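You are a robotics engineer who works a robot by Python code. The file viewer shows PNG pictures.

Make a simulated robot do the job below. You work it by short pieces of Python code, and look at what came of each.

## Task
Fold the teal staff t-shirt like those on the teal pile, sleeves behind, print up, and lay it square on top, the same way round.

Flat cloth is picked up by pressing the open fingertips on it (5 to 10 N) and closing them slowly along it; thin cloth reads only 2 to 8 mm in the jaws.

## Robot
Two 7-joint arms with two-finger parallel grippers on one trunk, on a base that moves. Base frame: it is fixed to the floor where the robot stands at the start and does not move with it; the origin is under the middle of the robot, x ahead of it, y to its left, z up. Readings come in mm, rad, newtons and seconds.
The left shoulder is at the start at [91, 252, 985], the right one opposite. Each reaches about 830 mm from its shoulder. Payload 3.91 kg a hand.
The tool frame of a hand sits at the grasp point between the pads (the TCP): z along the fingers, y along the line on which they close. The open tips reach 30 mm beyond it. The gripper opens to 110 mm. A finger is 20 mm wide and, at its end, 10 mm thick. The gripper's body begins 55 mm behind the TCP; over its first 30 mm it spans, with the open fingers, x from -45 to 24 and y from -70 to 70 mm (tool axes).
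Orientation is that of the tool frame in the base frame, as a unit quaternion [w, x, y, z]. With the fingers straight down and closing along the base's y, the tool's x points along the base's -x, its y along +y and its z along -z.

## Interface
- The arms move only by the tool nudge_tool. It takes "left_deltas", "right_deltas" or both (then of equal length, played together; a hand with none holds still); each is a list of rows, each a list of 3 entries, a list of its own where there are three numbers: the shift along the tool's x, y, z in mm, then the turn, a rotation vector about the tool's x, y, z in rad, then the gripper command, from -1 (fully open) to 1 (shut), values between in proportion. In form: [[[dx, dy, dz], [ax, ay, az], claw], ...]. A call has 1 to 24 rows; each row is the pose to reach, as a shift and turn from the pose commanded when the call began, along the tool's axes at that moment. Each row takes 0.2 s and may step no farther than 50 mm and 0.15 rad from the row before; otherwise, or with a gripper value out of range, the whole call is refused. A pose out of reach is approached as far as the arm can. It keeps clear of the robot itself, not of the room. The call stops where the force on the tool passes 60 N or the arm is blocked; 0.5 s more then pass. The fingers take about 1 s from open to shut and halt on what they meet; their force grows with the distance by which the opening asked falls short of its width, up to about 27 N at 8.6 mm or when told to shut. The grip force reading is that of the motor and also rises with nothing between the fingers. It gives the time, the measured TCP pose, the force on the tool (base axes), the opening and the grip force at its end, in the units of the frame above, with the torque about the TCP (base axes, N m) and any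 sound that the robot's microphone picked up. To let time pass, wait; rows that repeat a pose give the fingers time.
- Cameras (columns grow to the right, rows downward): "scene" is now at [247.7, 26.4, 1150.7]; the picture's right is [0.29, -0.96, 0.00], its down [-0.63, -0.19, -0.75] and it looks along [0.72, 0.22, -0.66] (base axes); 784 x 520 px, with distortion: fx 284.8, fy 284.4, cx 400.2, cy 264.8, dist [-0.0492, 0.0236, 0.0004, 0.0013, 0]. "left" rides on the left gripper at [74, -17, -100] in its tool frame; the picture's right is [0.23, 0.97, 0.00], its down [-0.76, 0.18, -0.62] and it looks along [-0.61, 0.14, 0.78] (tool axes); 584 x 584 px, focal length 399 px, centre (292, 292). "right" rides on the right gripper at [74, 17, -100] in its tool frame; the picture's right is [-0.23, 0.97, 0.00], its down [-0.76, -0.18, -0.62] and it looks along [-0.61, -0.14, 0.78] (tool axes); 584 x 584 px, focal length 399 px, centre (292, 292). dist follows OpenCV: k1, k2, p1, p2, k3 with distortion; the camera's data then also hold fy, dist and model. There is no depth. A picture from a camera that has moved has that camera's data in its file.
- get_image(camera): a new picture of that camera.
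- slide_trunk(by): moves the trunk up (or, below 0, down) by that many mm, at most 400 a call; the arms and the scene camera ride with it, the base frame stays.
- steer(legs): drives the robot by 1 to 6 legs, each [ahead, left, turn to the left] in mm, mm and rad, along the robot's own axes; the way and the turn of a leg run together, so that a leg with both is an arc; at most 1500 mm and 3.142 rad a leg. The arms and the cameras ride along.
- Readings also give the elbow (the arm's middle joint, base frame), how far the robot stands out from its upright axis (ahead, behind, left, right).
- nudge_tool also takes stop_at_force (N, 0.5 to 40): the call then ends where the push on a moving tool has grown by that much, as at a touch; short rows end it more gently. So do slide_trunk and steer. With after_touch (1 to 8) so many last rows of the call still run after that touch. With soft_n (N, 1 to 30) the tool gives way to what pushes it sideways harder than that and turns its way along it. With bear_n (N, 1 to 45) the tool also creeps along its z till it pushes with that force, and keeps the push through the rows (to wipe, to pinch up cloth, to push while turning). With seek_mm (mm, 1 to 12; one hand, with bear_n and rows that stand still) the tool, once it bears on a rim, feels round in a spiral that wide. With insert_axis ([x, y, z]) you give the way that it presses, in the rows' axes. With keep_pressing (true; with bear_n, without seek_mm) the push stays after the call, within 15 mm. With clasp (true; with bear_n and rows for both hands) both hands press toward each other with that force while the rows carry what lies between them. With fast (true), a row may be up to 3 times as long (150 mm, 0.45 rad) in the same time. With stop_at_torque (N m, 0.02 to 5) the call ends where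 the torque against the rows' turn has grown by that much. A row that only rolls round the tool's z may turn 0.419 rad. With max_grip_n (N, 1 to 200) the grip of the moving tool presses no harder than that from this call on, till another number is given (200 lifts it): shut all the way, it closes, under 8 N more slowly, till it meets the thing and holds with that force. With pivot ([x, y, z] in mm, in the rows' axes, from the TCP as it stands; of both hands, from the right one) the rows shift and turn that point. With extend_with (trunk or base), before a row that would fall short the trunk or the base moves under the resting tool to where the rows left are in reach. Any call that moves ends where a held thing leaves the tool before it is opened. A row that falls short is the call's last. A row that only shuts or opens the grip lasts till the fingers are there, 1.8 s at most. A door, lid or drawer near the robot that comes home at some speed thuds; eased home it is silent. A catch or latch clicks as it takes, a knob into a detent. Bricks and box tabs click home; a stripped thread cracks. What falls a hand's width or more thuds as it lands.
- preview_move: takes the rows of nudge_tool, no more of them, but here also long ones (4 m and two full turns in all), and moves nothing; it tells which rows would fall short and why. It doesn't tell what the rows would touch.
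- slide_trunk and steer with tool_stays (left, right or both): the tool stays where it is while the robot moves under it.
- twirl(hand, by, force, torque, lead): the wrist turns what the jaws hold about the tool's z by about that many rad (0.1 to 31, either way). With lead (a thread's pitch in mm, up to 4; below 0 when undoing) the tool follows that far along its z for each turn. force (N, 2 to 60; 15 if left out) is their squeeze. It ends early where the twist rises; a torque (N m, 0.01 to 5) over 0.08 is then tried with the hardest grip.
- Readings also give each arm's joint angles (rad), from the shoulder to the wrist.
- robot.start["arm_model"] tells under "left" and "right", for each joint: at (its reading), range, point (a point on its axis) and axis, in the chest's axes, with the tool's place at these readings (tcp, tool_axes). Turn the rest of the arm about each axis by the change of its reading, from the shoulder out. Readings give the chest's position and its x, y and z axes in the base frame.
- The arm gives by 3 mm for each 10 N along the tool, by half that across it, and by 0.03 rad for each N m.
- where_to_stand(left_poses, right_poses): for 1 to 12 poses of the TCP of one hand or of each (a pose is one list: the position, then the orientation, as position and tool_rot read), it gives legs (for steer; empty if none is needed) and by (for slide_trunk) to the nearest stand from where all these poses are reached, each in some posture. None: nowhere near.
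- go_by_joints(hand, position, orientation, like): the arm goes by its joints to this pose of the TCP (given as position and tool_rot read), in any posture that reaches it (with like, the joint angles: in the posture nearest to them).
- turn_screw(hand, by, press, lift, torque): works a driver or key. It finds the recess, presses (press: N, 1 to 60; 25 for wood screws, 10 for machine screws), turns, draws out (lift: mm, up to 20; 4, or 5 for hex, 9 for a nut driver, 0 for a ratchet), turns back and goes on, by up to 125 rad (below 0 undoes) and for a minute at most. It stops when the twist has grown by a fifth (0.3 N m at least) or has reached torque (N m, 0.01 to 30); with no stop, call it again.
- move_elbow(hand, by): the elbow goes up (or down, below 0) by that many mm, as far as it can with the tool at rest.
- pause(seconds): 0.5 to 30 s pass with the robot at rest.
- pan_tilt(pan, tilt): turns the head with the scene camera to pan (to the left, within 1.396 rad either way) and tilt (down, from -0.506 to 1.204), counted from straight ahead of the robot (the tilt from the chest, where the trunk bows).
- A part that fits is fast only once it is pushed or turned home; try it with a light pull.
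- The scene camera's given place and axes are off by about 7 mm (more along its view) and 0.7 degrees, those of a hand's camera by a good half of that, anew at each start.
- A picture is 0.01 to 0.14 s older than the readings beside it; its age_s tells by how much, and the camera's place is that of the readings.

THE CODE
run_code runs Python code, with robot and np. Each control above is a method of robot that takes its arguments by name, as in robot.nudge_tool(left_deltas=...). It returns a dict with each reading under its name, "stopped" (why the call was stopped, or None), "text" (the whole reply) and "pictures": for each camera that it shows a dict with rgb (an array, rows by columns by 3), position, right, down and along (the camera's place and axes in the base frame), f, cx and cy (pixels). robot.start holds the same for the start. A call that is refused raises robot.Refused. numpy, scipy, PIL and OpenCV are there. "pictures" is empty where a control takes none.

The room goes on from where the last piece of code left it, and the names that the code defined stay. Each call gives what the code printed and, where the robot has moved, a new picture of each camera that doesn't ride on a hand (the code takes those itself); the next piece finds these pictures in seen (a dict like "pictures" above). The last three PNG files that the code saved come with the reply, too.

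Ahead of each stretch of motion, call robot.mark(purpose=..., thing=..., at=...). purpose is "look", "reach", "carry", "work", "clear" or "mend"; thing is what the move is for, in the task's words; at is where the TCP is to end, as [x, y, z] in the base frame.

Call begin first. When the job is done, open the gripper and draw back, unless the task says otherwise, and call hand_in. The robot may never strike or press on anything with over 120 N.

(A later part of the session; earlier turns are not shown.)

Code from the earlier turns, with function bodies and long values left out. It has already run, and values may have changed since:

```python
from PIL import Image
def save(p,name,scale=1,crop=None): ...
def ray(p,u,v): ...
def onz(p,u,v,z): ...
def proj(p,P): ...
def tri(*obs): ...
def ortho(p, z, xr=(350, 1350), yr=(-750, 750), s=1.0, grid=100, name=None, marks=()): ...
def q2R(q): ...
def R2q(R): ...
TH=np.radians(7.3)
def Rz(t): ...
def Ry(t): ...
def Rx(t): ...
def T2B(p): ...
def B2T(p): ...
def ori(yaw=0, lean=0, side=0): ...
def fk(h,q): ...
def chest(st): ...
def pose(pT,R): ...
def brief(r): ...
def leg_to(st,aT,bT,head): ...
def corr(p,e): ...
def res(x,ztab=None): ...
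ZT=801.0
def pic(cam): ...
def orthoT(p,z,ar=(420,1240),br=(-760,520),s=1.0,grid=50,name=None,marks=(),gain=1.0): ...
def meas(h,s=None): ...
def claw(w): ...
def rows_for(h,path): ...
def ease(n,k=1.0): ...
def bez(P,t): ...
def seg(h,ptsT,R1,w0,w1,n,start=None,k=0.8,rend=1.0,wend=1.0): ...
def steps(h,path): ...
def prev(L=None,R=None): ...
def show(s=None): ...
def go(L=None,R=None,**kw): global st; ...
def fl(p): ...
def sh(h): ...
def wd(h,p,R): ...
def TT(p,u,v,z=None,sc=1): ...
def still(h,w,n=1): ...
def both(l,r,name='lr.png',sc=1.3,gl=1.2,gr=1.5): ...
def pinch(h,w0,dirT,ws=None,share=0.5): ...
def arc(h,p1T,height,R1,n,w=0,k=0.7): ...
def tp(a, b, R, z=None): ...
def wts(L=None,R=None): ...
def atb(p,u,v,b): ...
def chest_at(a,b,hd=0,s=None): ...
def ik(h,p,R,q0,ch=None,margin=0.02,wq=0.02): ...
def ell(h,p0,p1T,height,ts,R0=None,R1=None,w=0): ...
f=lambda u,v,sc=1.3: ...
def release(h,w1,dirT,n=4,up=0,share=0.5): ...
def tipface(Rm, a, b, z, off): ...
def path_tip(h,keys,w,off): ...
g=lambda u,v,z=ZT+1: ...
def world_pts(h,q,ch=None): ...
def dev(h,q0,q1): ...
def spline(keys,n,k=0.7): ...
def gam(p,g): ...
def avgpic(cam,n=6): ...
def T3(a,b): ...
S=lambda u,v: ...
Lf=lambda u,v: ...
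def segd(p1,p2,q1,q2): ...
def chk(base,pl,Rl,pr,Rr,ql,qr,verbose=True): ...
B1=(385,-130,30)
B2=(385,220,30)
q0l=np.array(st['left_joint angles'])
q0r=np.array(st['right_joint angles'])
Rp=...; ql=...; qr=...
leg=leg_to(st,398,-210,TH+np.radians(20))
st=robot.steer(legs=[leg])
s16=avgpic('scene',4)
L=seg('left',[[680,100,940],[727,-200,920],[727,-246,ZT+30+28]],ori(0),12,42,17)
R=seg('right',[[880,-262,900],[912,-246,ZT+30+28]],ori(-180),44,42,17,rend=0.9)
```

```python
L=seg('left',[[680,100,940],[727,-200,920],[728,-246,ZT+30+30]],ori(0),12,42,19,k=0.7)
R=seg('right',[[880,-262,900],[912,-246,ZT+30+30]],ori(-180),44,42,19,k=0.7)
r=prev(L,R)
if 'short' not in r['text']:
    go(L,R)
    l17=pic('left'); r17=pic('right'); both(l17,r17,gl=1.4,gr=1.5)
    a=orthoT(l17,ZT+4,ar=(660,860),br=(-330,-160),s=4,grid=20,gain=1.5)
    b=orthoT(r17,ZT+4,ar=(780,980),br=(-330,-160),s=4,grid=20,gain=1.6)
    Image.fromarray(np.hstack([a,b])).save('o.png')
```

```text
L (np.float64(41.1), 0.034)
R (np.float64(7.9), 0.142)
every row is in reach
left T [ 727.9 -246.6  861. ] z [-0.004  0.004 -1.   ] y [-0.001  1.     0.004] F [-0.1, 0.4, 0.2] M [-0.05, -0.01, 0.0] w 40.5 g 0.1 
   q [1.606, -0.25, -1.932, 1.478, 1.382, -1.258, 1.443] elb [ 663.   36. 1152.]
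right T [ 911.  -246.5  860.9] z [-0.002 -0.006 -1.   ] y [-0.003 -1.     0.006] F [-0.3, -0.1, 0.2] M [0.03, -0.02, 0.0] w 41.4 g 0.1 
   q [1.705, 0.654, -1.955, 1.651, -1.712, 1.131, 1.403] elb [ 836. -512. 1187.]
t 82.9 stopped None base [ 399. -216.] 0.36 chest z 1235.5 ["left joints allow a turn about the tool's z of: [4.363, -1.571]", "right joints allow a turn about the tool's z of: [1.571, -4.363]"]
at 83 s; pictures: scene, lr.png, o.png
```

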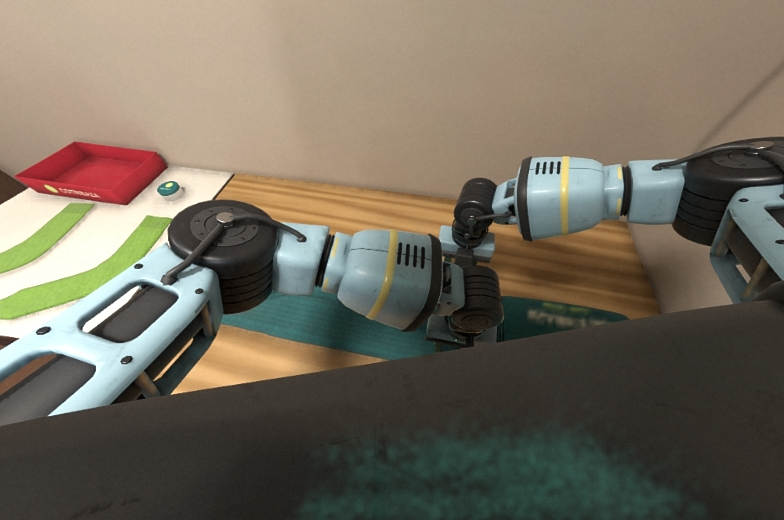

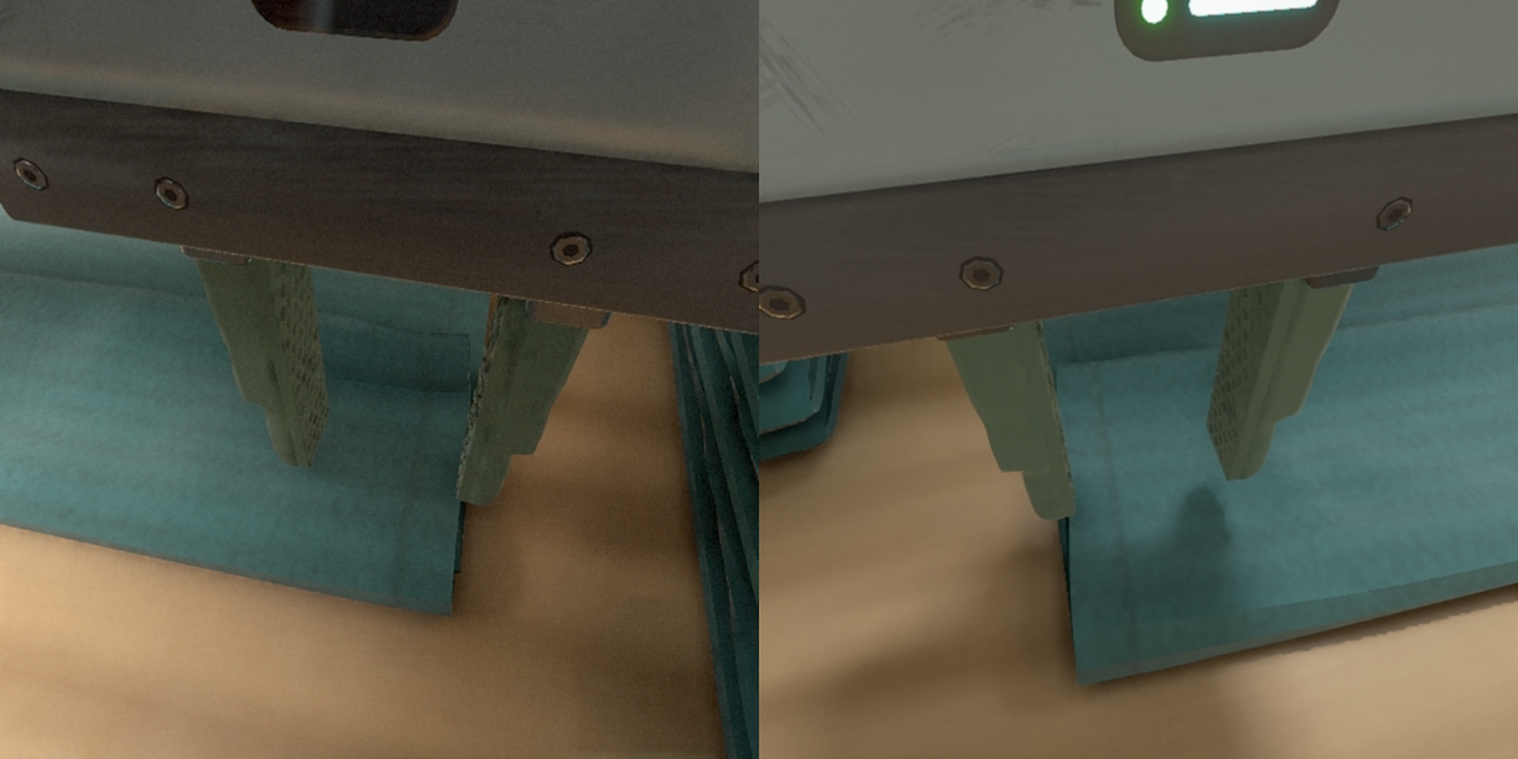

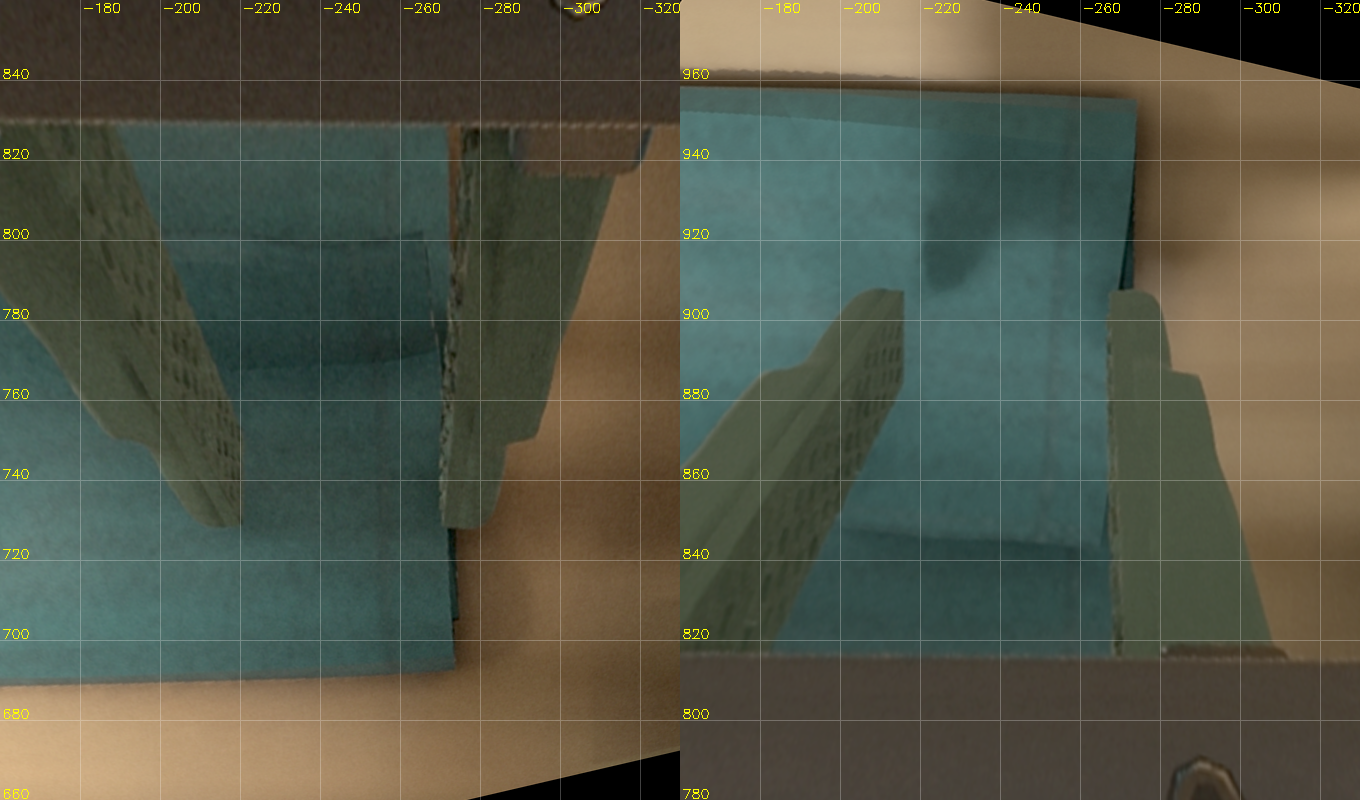

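```python
L=seg('left',[[731,-241,ZT+30+5]],ori(0),42,42,3)
R=seg('right',[[912,-241,ZT+30+5]],ori(-180),42,42,3)
go(L,R)
go(still('left',42,5),still('right',42,5),bear_n=7)
if min(st['left_wrist_force'][2],st['right_wrist_force'][2])>4.5:
    ws=[36,30,24,18,12,6,0,0,0,0]
    go(pinch('left',42,[0,1,0],ws=ws,share=0.45),pinch('right',42,[0,1,0],ws=ws,share=0.45),bear_n=7)
both(pic('left'),pic('right'),gl=1.4,gr=1.5)
```

```text
left T [ 730.8 -242.2  836.2] z [-0.004  0.004 -1.   ] y [-0.001  1.     0.004] F [-0.9, 0.1, 1.2] M [-0.06, -0.03, 0.0] w 40.5 g 0.0 
   q [1.557, -0.25, -1.963, 1.429, 1.353, -1.227, 1.414] elb [ 659.   35. 1137.]
right T [ 911.5 -241.8  836.3] z [-0.002 -0.006 -1.   ] y [-0.001 -1.     0.006] F [-0.2, -0.1, 0.4] M [0.02, -0.03, 0.0] w 41.4 g 0.0 
   q [1.656, 0.62, -1.96, 1.592, -1.733, 1.098, 1.395] elb [ 835. -502. 1172.]
t 83.9 stopped None base [ 399. -216.] 0.36 chest z 1235.6 ["left joints allow a turn about the tool's z of: [3.84, -1.92]", "right joints allow a turn about the tool's z of: [1.571, -4.363]"]
left T [ 730.4 -242.5  834.5] z [-0.002  0.    -1.   ] y [-0.003  1.     0.   ] F [0.1, 1.5, 6.0] M [-0.1, -0.05, 0.0] w 40.5 g 0.1 
   q [1.553, -0.248, -1.965, 1.429, 1.347, -1.222, 1.415] elb [ 658.   35. 1136.]
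right T [ 911.4 -241.6  832. ] z [-0.001 -0.008 -1.   ] y [-0.001 -1.     0.008] F [-0.1, -1.6, 8.2] M [-0.08, -0.02, 0.02] w 41.4 g 0.0 
   q [1.646, 0.613, -1.962, 1.581, -1.738, 1.093, 1.395] elb [ 835. -500. 1169.]
t 85.1 stopped None base [ 400. -216.] 0.36 chest z 1235.6 ["left joints allow a turn about the tool's z of: [3.665, -1.92]", "right joints allow a turn about the tool's z of: [1.571, -4.363]"]
left T [ 730.2 -226.5  834.1] z [-0.002  0.    -1.   ] y [-0.003  1.     0.   ] F [-0.7, -1.3, 6.5] M [-0.14, -0.06, 0.0] w 2.4 g 20.1 
   q [1.562, -0.202, -1.965, 1.471, 1.339, -1.216, 1.414] elb [ 658.   52. 1137.]
right T [ 911.4 -224.7  831.5] z [ 0.006 -0.    -1.   ] y [-0.001 -1.     0.   ] F [0.4, -2.1, 6.7] M [-0.01, 0.0, 0.0] w 3.3 g 27.2 
   q [1.639, 0.572, -1.95, 1.553, -1.74, 1.096, 1.41] elb [ 837. -486. 1166.]
t 87.5 stopped None base [ 399. -216.] 0.36 chest z 1235.5 ["left joints allow a turn about the tool's z of: [4.363, -1.92]", "right joints allow a turn about the tool's z of: [1.571, -4.363]"]
at 88 s; pictures: scene, lr.png
```

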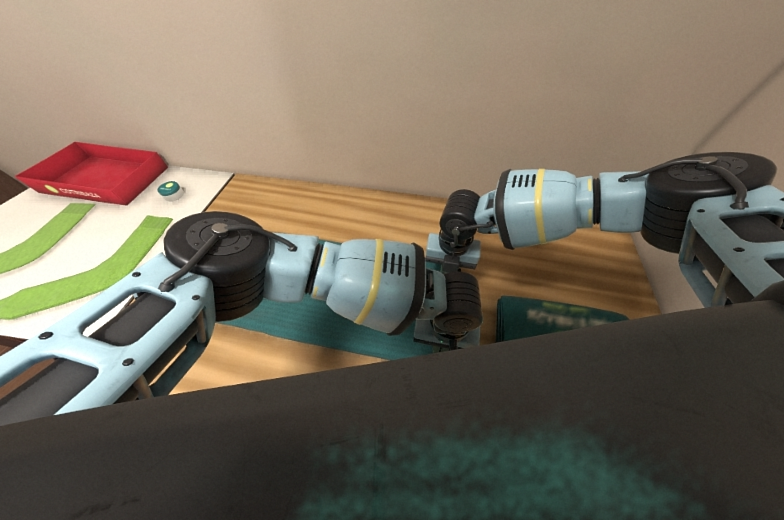

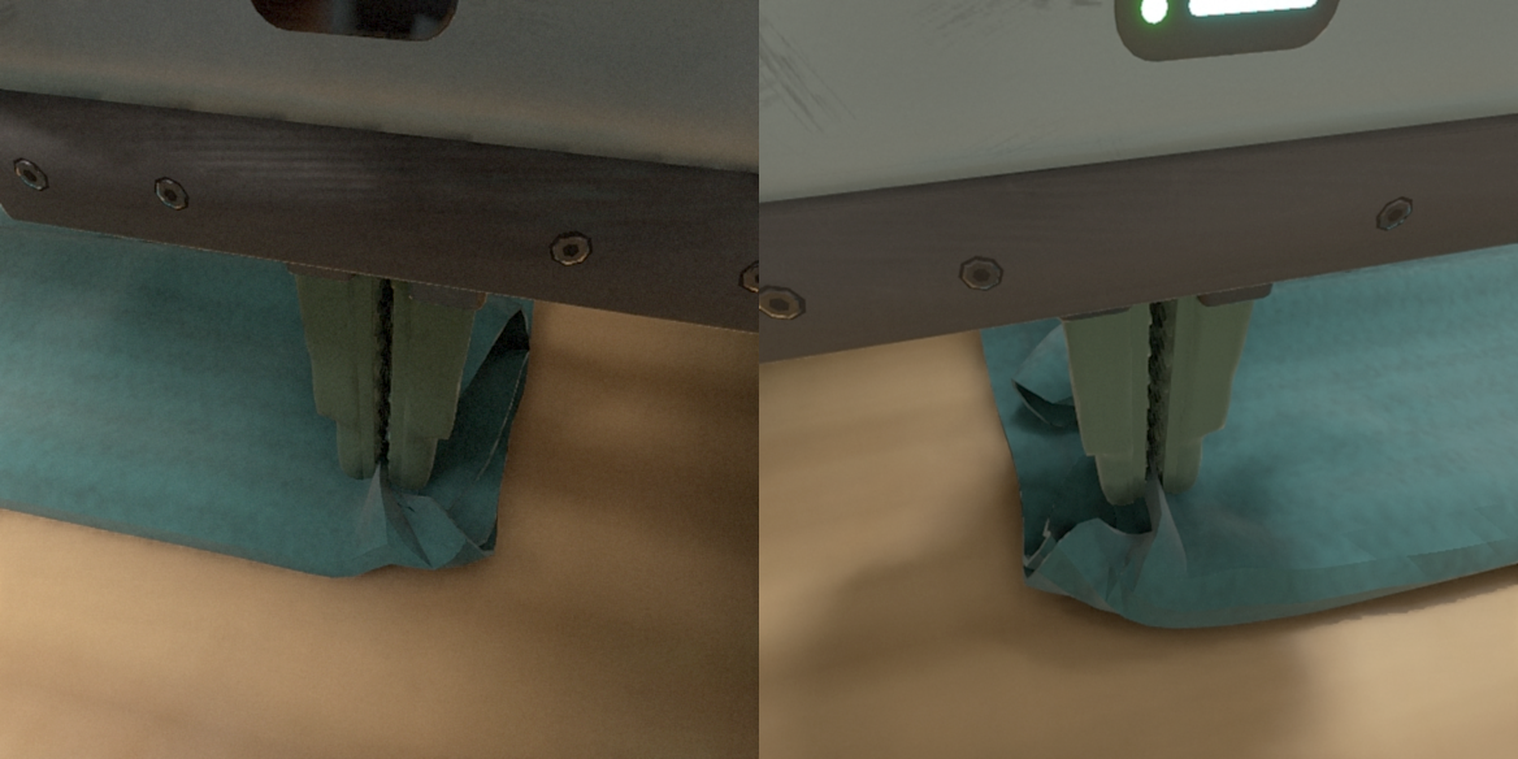

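```python
show()
l18=avgpic('left',4); r18=avgpic('right',4)
a=orthoT(l18,ZT+2,ar=(670,830),br=(-310,-170),s=5,grid=20,gain=1.8)
b=orthoT(r18,ZT+2,ar=(810,970),br=(-310,-170),s=5,grid=20,gain=1.8)
Image.fromarray(np.hstack([a,b])).save('o.png')
save(np.hstack([gam(l18,1.9)[::-1,::-1][210:470,210:450],gam(r18,1.9)[::-1,::-1][230:490,150:390]]),'z.png',3.2)
```

```text
left T [ 730.2 -226.5  834.1] z [-0.002  0.    -1.   ] y [-0.003  1.     0.   ] F [-0.7, -1.3, 6.5] M [-0.14, -0.06, 0.0] w 2.4 g 20.1 
   q [1.562, -0.202, -1.965, 1.471, 1.339, -1.216, 1.414] elb [ 658.   52. 1137.]
right T [ 911.4 -224.7  831.5] z [ 0.006 -0.    -1.   ] y [-0.001 -1.     0.   ] F [0.4, -2.1, 6.7] M [-0.01, 0.0, 0.0] w 3.3 g 27.2 
   q [1.639, 0.572, -1.95, 1.553, -1.74, 1.096, 1.41] elb [ 837. -486. 1166.]
t 87.5 stopped None base [ 399. -216.] 0.36 chest z 1235.5 ["left joints allow a turn about the tool's z of: [4.363, -1.92]", "right joints allow a turn about the tool's z of: [1.571, -4.363]"]
at 88 s; pictures: o.png, z.png
```

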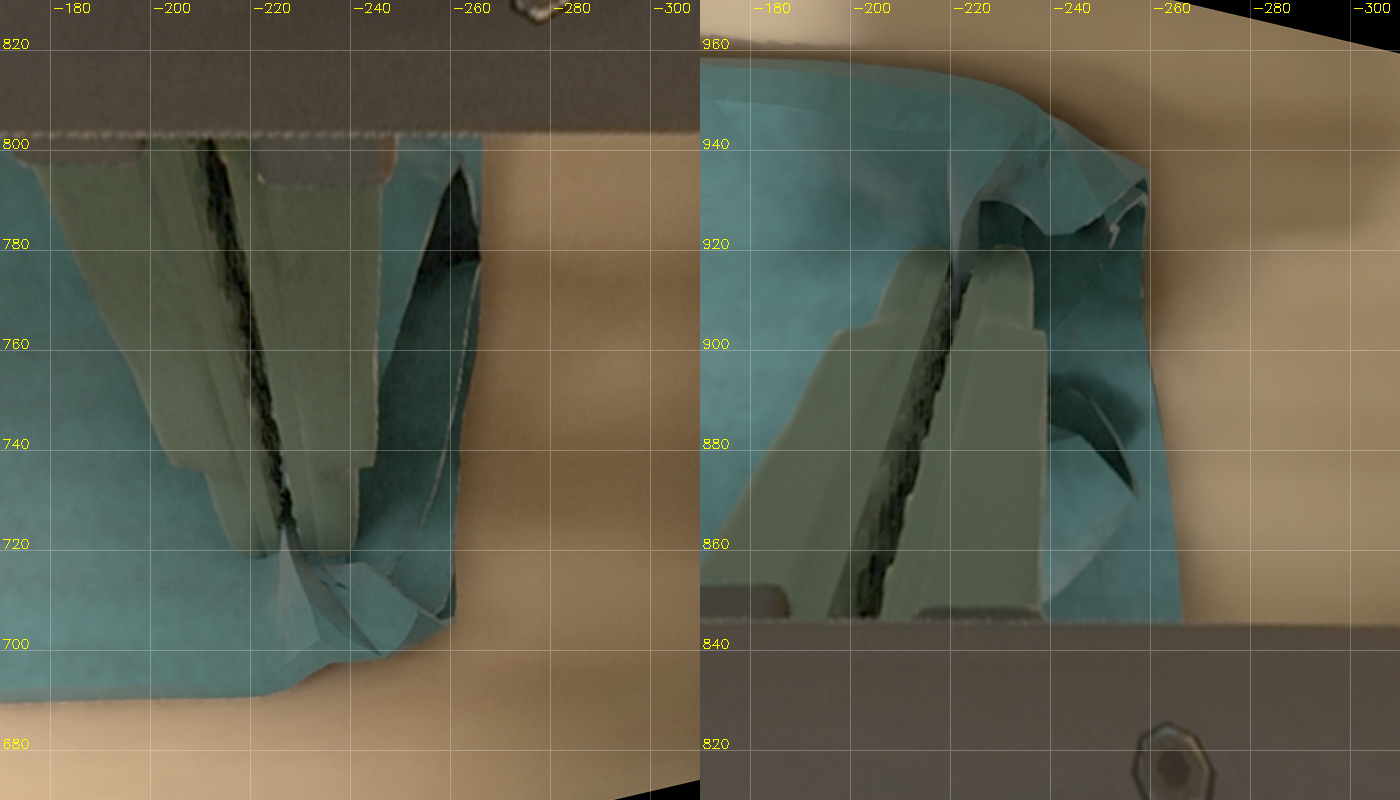

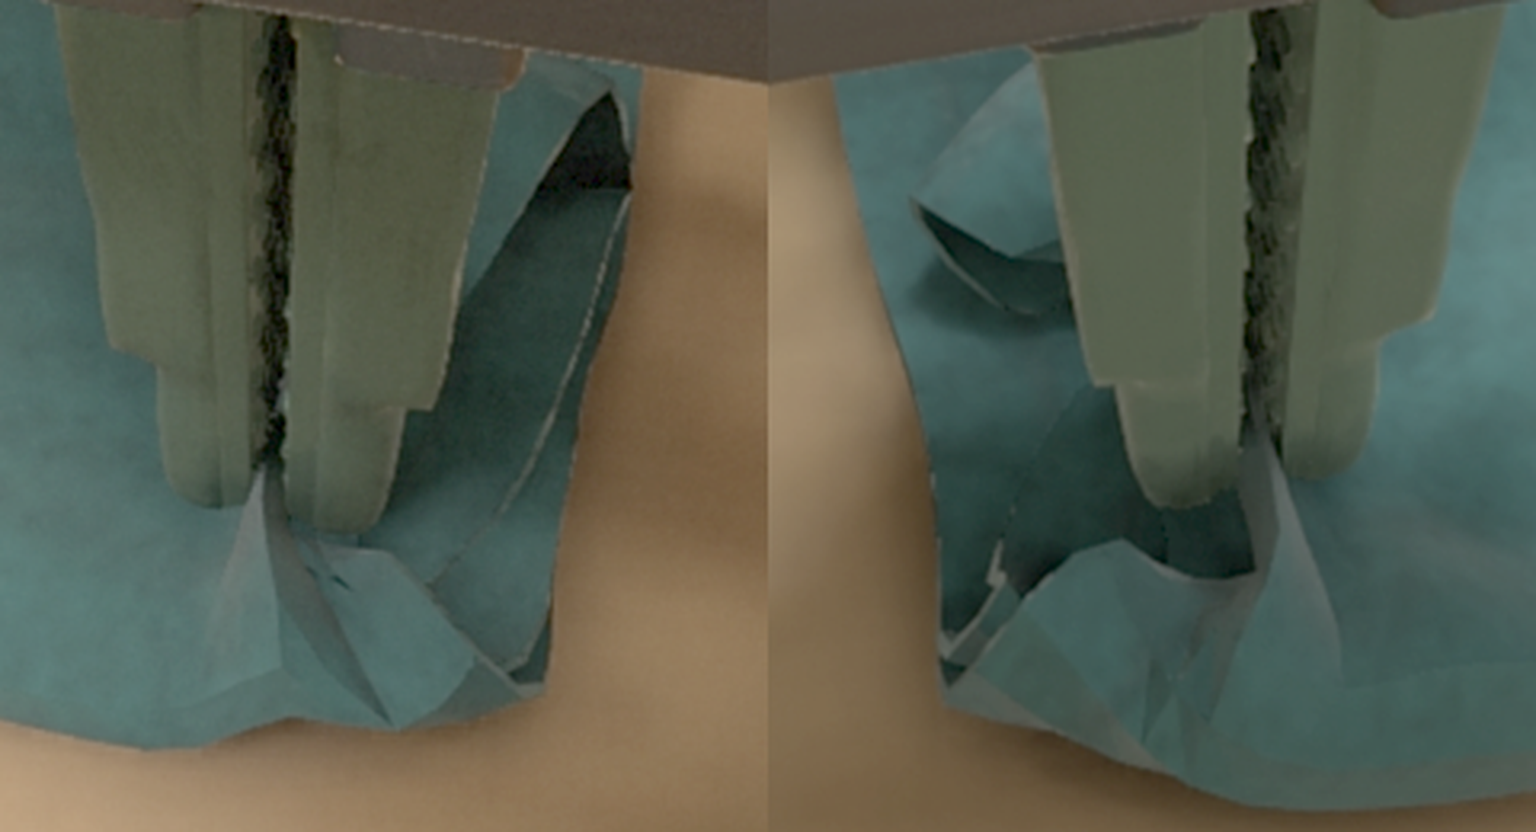

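```python
robot.mark(purpose='work',thing='fold the hem of the teal t-shirt up to the collar',at=fl([738,371,ZT+48]))
L=seg('left',[[730,-212,ZT+30+80],[732,-122,ZT+30+190]],ori(0),0,0,11)
R=seg('right',[[911,-211,ZT+30+80],[913,-122,ZT+30+190]],ori(-180),0,0,11)
r=prev(L,R)
if 'short' not in r['text']:
    go(L,R)
    l19=pic('left'); r19=pic('right'); both(l19,r19,gl=1.5,gr=1.5); s19=avgpic('scene',3); save(gam(s19,1.4),'s.png',4,crop=(150,190,520,400))
```

```text
L (np.float64(29.5), 0.0)
R (np.float64(29.6), 0.001)
every row is in reach
left T [ 732.1 -120.  1018. ] z [ 0.     0.002 -1.   ] y [-0.001  1.     0.002] F [-0.5, 0.5, -0.5] M [-0.07, -0.08, 0.0] w 2.4 g 20.2 
   q [1.901, 0.162, -1.714, 1.892, 1.602, -1.422, 1.368] elb [ 641.  172. 1252.]
right T [ 913.8 -122.1 1018.9] z [-0.002 -0.002 -1.   ] y [-0.001 -1.     0.002] F [-0.2, -0.1, -0.2] M [0.04, 0.0, -0.01] w 3.3 g 26.5 
   q [1.915, 0.38, -1.773, 1.482, -1.466, 1.414, 1.442] elb [ 844. -419. 1254.]
t 90.2 stopped None base [ 399. -216.] 0.36 chest z 1235.6 ["left joints allow a turn about the tool's z of: [4.363, -1.571]", "right joints allow a turn about the tool's z of: [1.571, -4.363]"]
at 90 s; pictures: scene, lr.png, s.png
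```

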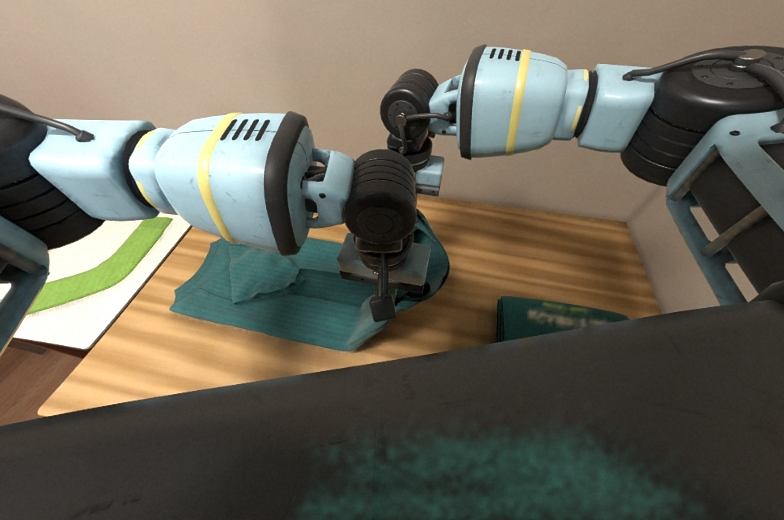

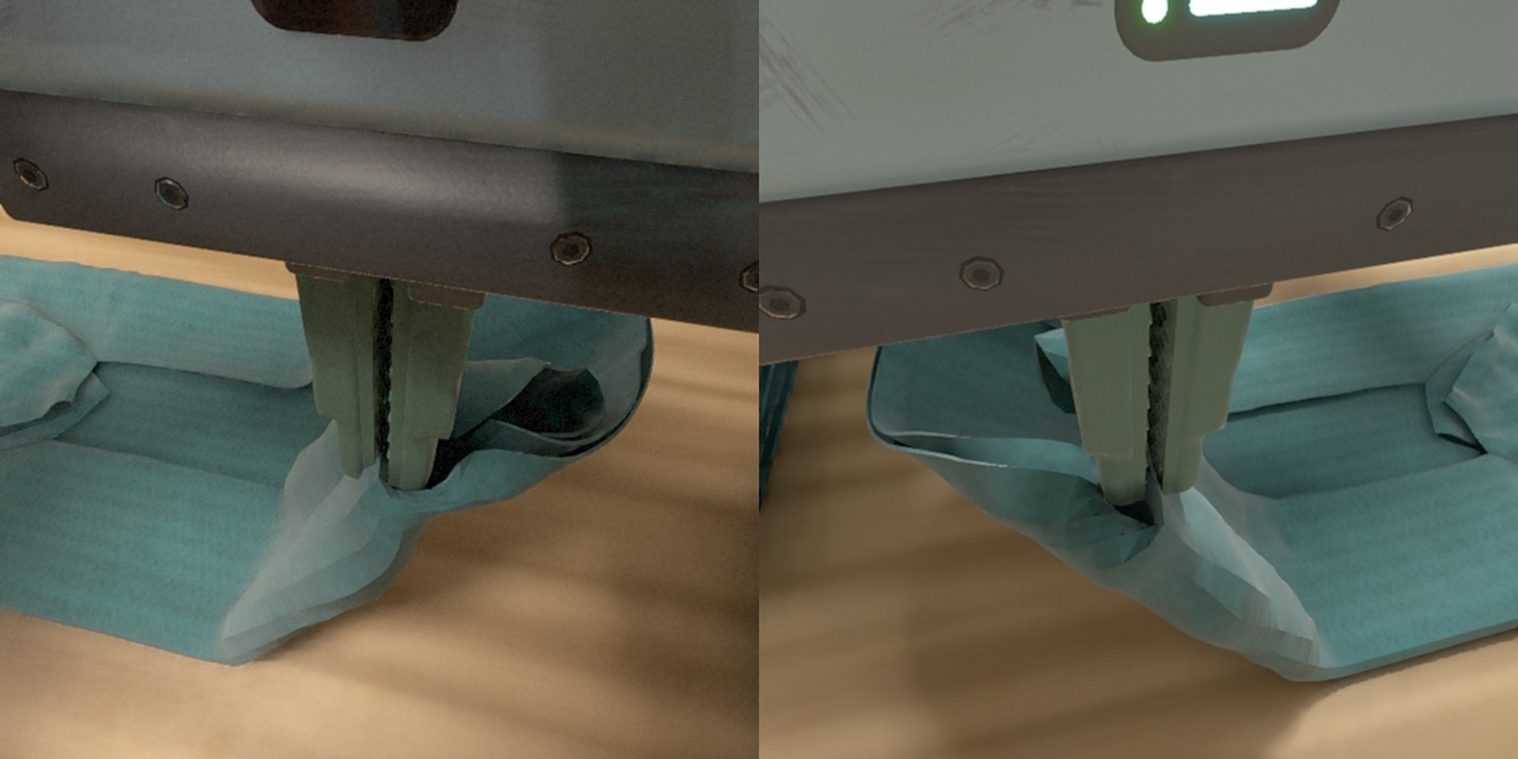

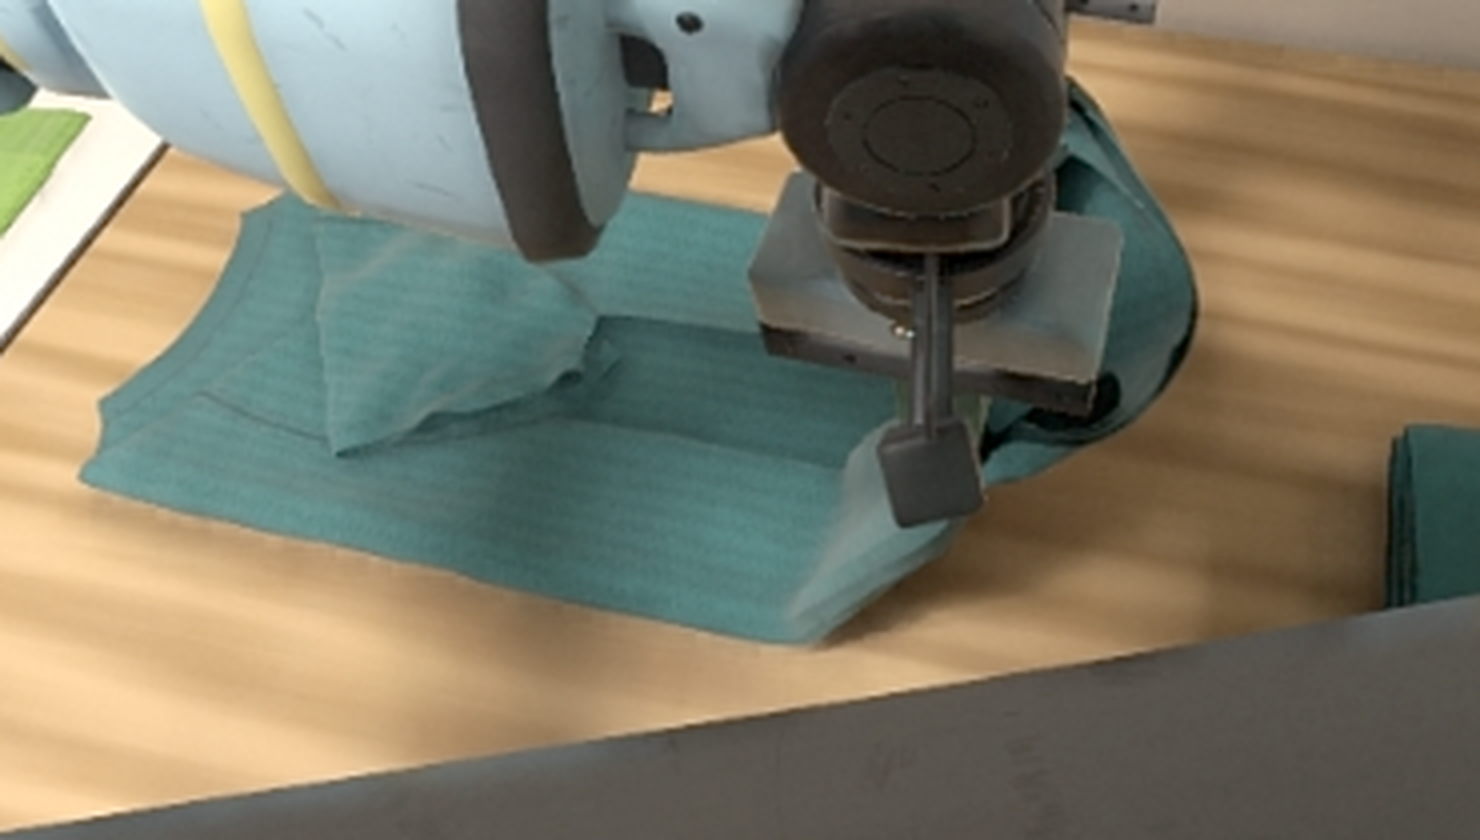

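```python
x_,y_,h_=st['robot x, y, heading']
leg=leg_to(st,401,188,h_); print(leg)
st=robot.steer(legs=[leg]); show()
cmd={h:meas(h) for h in ('left','right')}
l20=pic('left'); r20=pic('right'); both(l20,r20,gl=1.5,gr=1.5)
L=seg('left',[[737,345,ZT+30+120],[738,362,ZT+30+24]],ori(0),0,0,10)
R=seg('right',[[918,345,ZT+30+120],[919,362,ZT+30+24]],ori(-180),0,0,10)
r=prev(L,R)
```

```text
[143.48238179162115, 377.2403113631802, 0.0]
left T [ 740.1  258.  1017.9] z [ 0.     0.002 -1.   ] y [0.007 1.    0.002] F [-0.4, 0.1, -0.4] M [-0.03, -0.05, 0.0] w 2.4 g 20.6 
   q [1.899, 0.161, -1.714, 1.888, 1.604, -1.424, 1.367] elb [ 651.  551. 1252.]
right T [ 921.5  255.2 1018.4] z [-0.002 -0.002 -1.   ] y [-0.011 -1.     0.002] F [-0.1, -0.2, -0.2] M [0.04, 0.01, -0.01] w 3.3 g 26.8 
   q [1.913, 0.38, -1.773, 1.484, -1.468, 1.414, 1.442] elb [ 851.  -41. 1254.]
t 98.2 stopped stopped in leg 1: the robot was blocked (the scanner: something stands in the base's way); the commanded pose is now the measured one base [404. 165.] 0.344 chest z 1235.5 ['stops so far: 1', "stopped in leg 1: the robot was blocked (the scanner: something stands in the base's way); the commanded pose is now the measured one"]
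L (np.float64(28.1), 0.001)
R (np.float64(28.4), 0.002)
every row is in reach
at 98 s; pictures: scene, lr.png
```

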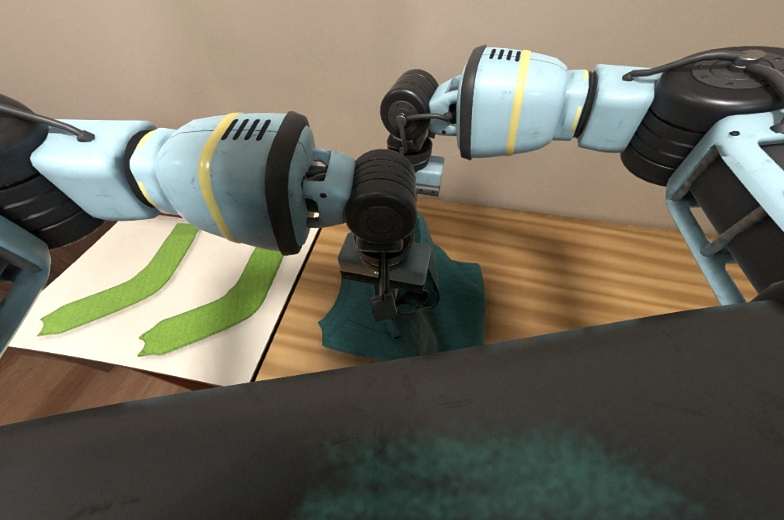

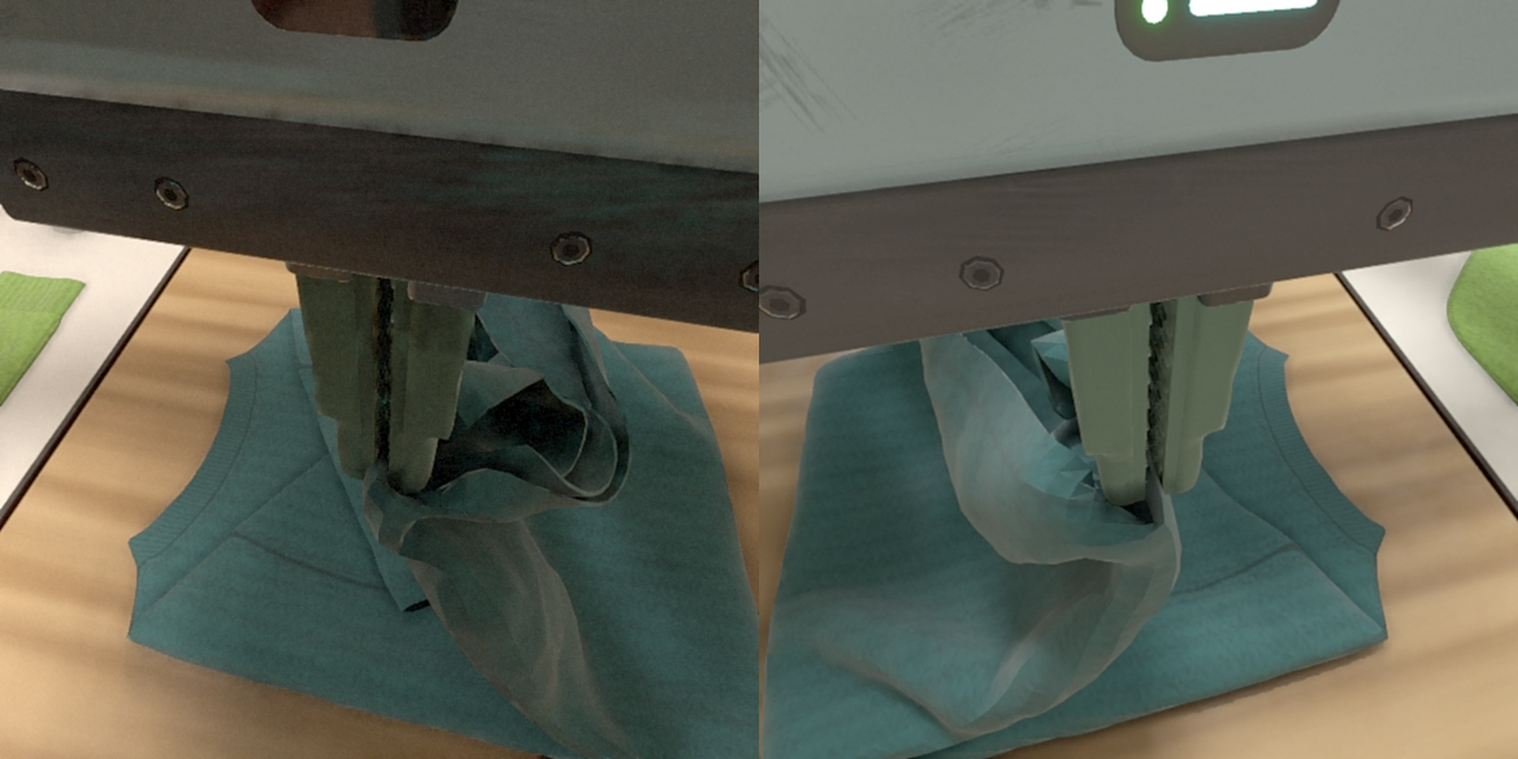

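```python
go(L,R)
l21=pic('left'); r21=pic('right'); both(l21,r21,gl=1.5,gr=1.4); s21=avgpic('scene',3)
orthoT(s21,ZT+10,br=(0,520),ar=(620,1060),s=2,gain=1.5,name='o.png');
```

```text
left T [737.8 362.4 854.3] z [-0.002  0.004 -1.   ] y [-0.001  1.     0.004] F [-0.2, 0.4, 0.1] M [-0.09, -0.02, 0.0] w 2.4 g 20.7 
   q [1.651, 0.38, -1.953, 1.834, 1.285, -1.196, 1.196] elb [ 608.  613. 1166.]
right T [919.1 361.8 854.5] z [ 0.004 -0.002 -1.   ] y [-0.001 -1.     0.002] F [0.1, -0.6, 0.1] M [0.04, 0.0, 0.0] w 3.3 g 26.5 
   q [1.592, -0.063, -1.847, 0.822, -1.569, 1.227, 1.265] elb [ 802.   96. 1148.]
t 100.5 stopped None base [404. 165.] 0.344 chest z 1235.9 ["left joints allow a turn about the tool's z of: [4.189, -1.92]", "right joints allow a turn about the tool's z of: [1.745, -4.189]", 'stops so far: 1']
at 101 s; pictures: scene, lr.png, o.png
```

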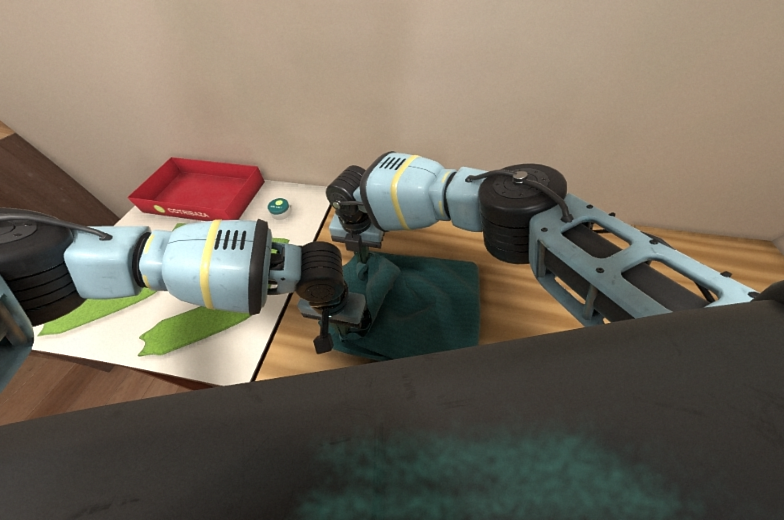

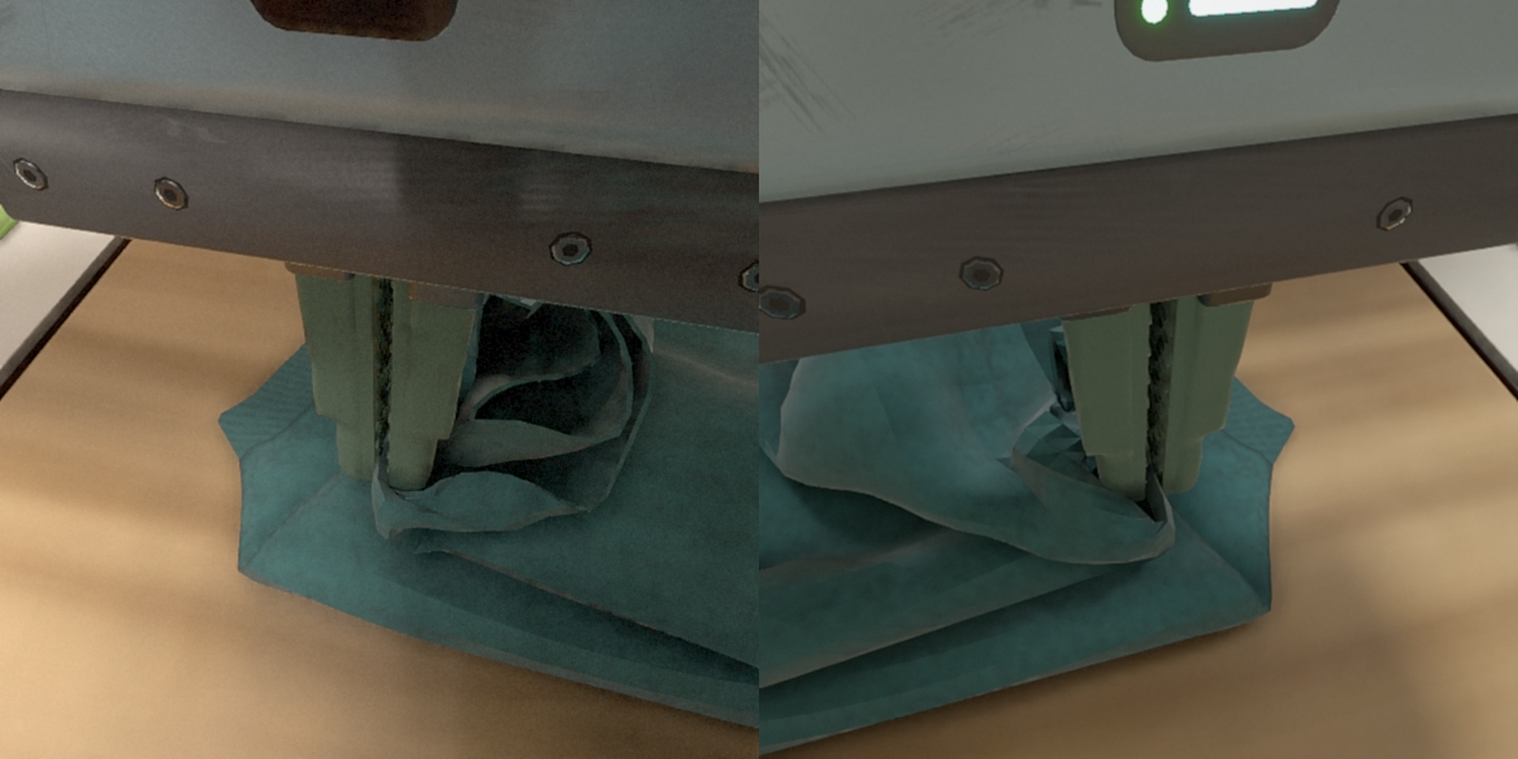

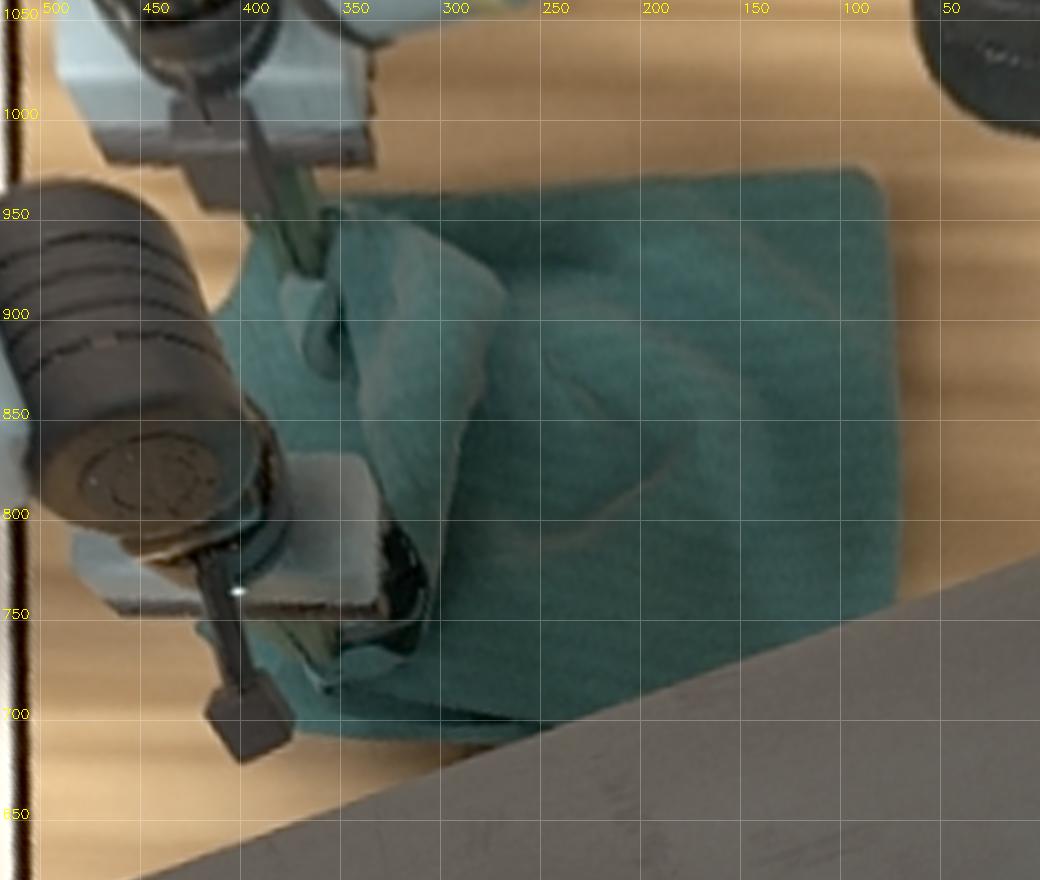

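```python
robot.mark(purpose='clear',thing='hem of the teal t-shirt',at=fl([742,330,ZT+30+85]))
def rel_lift(h,keys,Rm):
    return [(T2B([a,b,ZT+30+z]),Rm,w) for a,b,z,w in keys]
L=rel_lift('left',[(738,364,21,10),(738,368,21,20),(738,372,23,28),(738,374,34,30),(739,372,54,30),(740,362,74,26),(741,345,86,20),(742,330,88,16)],ori(0))
R=rel_lift('right',[(919,364,21,10),(919,368,21,20),(919,372,23,28),(919,374,34,30),(918,372,54,30),(917,362,74,26),(916,345,86,20),(915,330,88,16)],ori(-180))
r=prev(L,R)
if 'short' not in r['text']:
    go(L,R)
    l22=pic('left'); r22=pic('right'); both(l22,r22,gl=1.5,gr=1.4); s22=avgpic('scene',3)
    orthoT(s22,ZT+10,br=(0,520),ar=(620,1060),s=2,gain=1.5,name='o.png');
```

```text
L (np.float64(22.4), 0.0)
R (np.float64(22.4), 0.0)
every row is in reach
left T [742.2 329.9 918.5] z [ 0.002 -0.    -1.   ] y [-0.003  1.    -0.   ] F [0.1, 0.8, -0.2] M [-0.1, 0.02, 0.0] w 15.6 g 0.1 
   q [1.749, 0.328, -1.869, 1.895, 1.396, -1.29, 1.258] elb [ 622.  600. 1199.]
right T [914.6 329.1 918.6] z [ 0.  0. -1.] y [ 0.001 -1.     0.   ] F [0.2, 0.0, 0.1] M [0.0, 0.05, -0.01] w 16.5 g 0.0 
   q [1.724, 0.119, -1.819, 1.155, -1.553, 1.297, 1.395] elb [ 833.   43. 1192.]
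t 103.0 stopped None base [404. 165.] 0.346 chest z 1235.9 ["left joints allow a turn about the tool's z of: [4.189, -1.745]", "right joints allow a turn about the tool's z of: [1.571, -4.363]", 'stops so far: 1']
at 103 s; pictures: scene, lr.png, o.png
```

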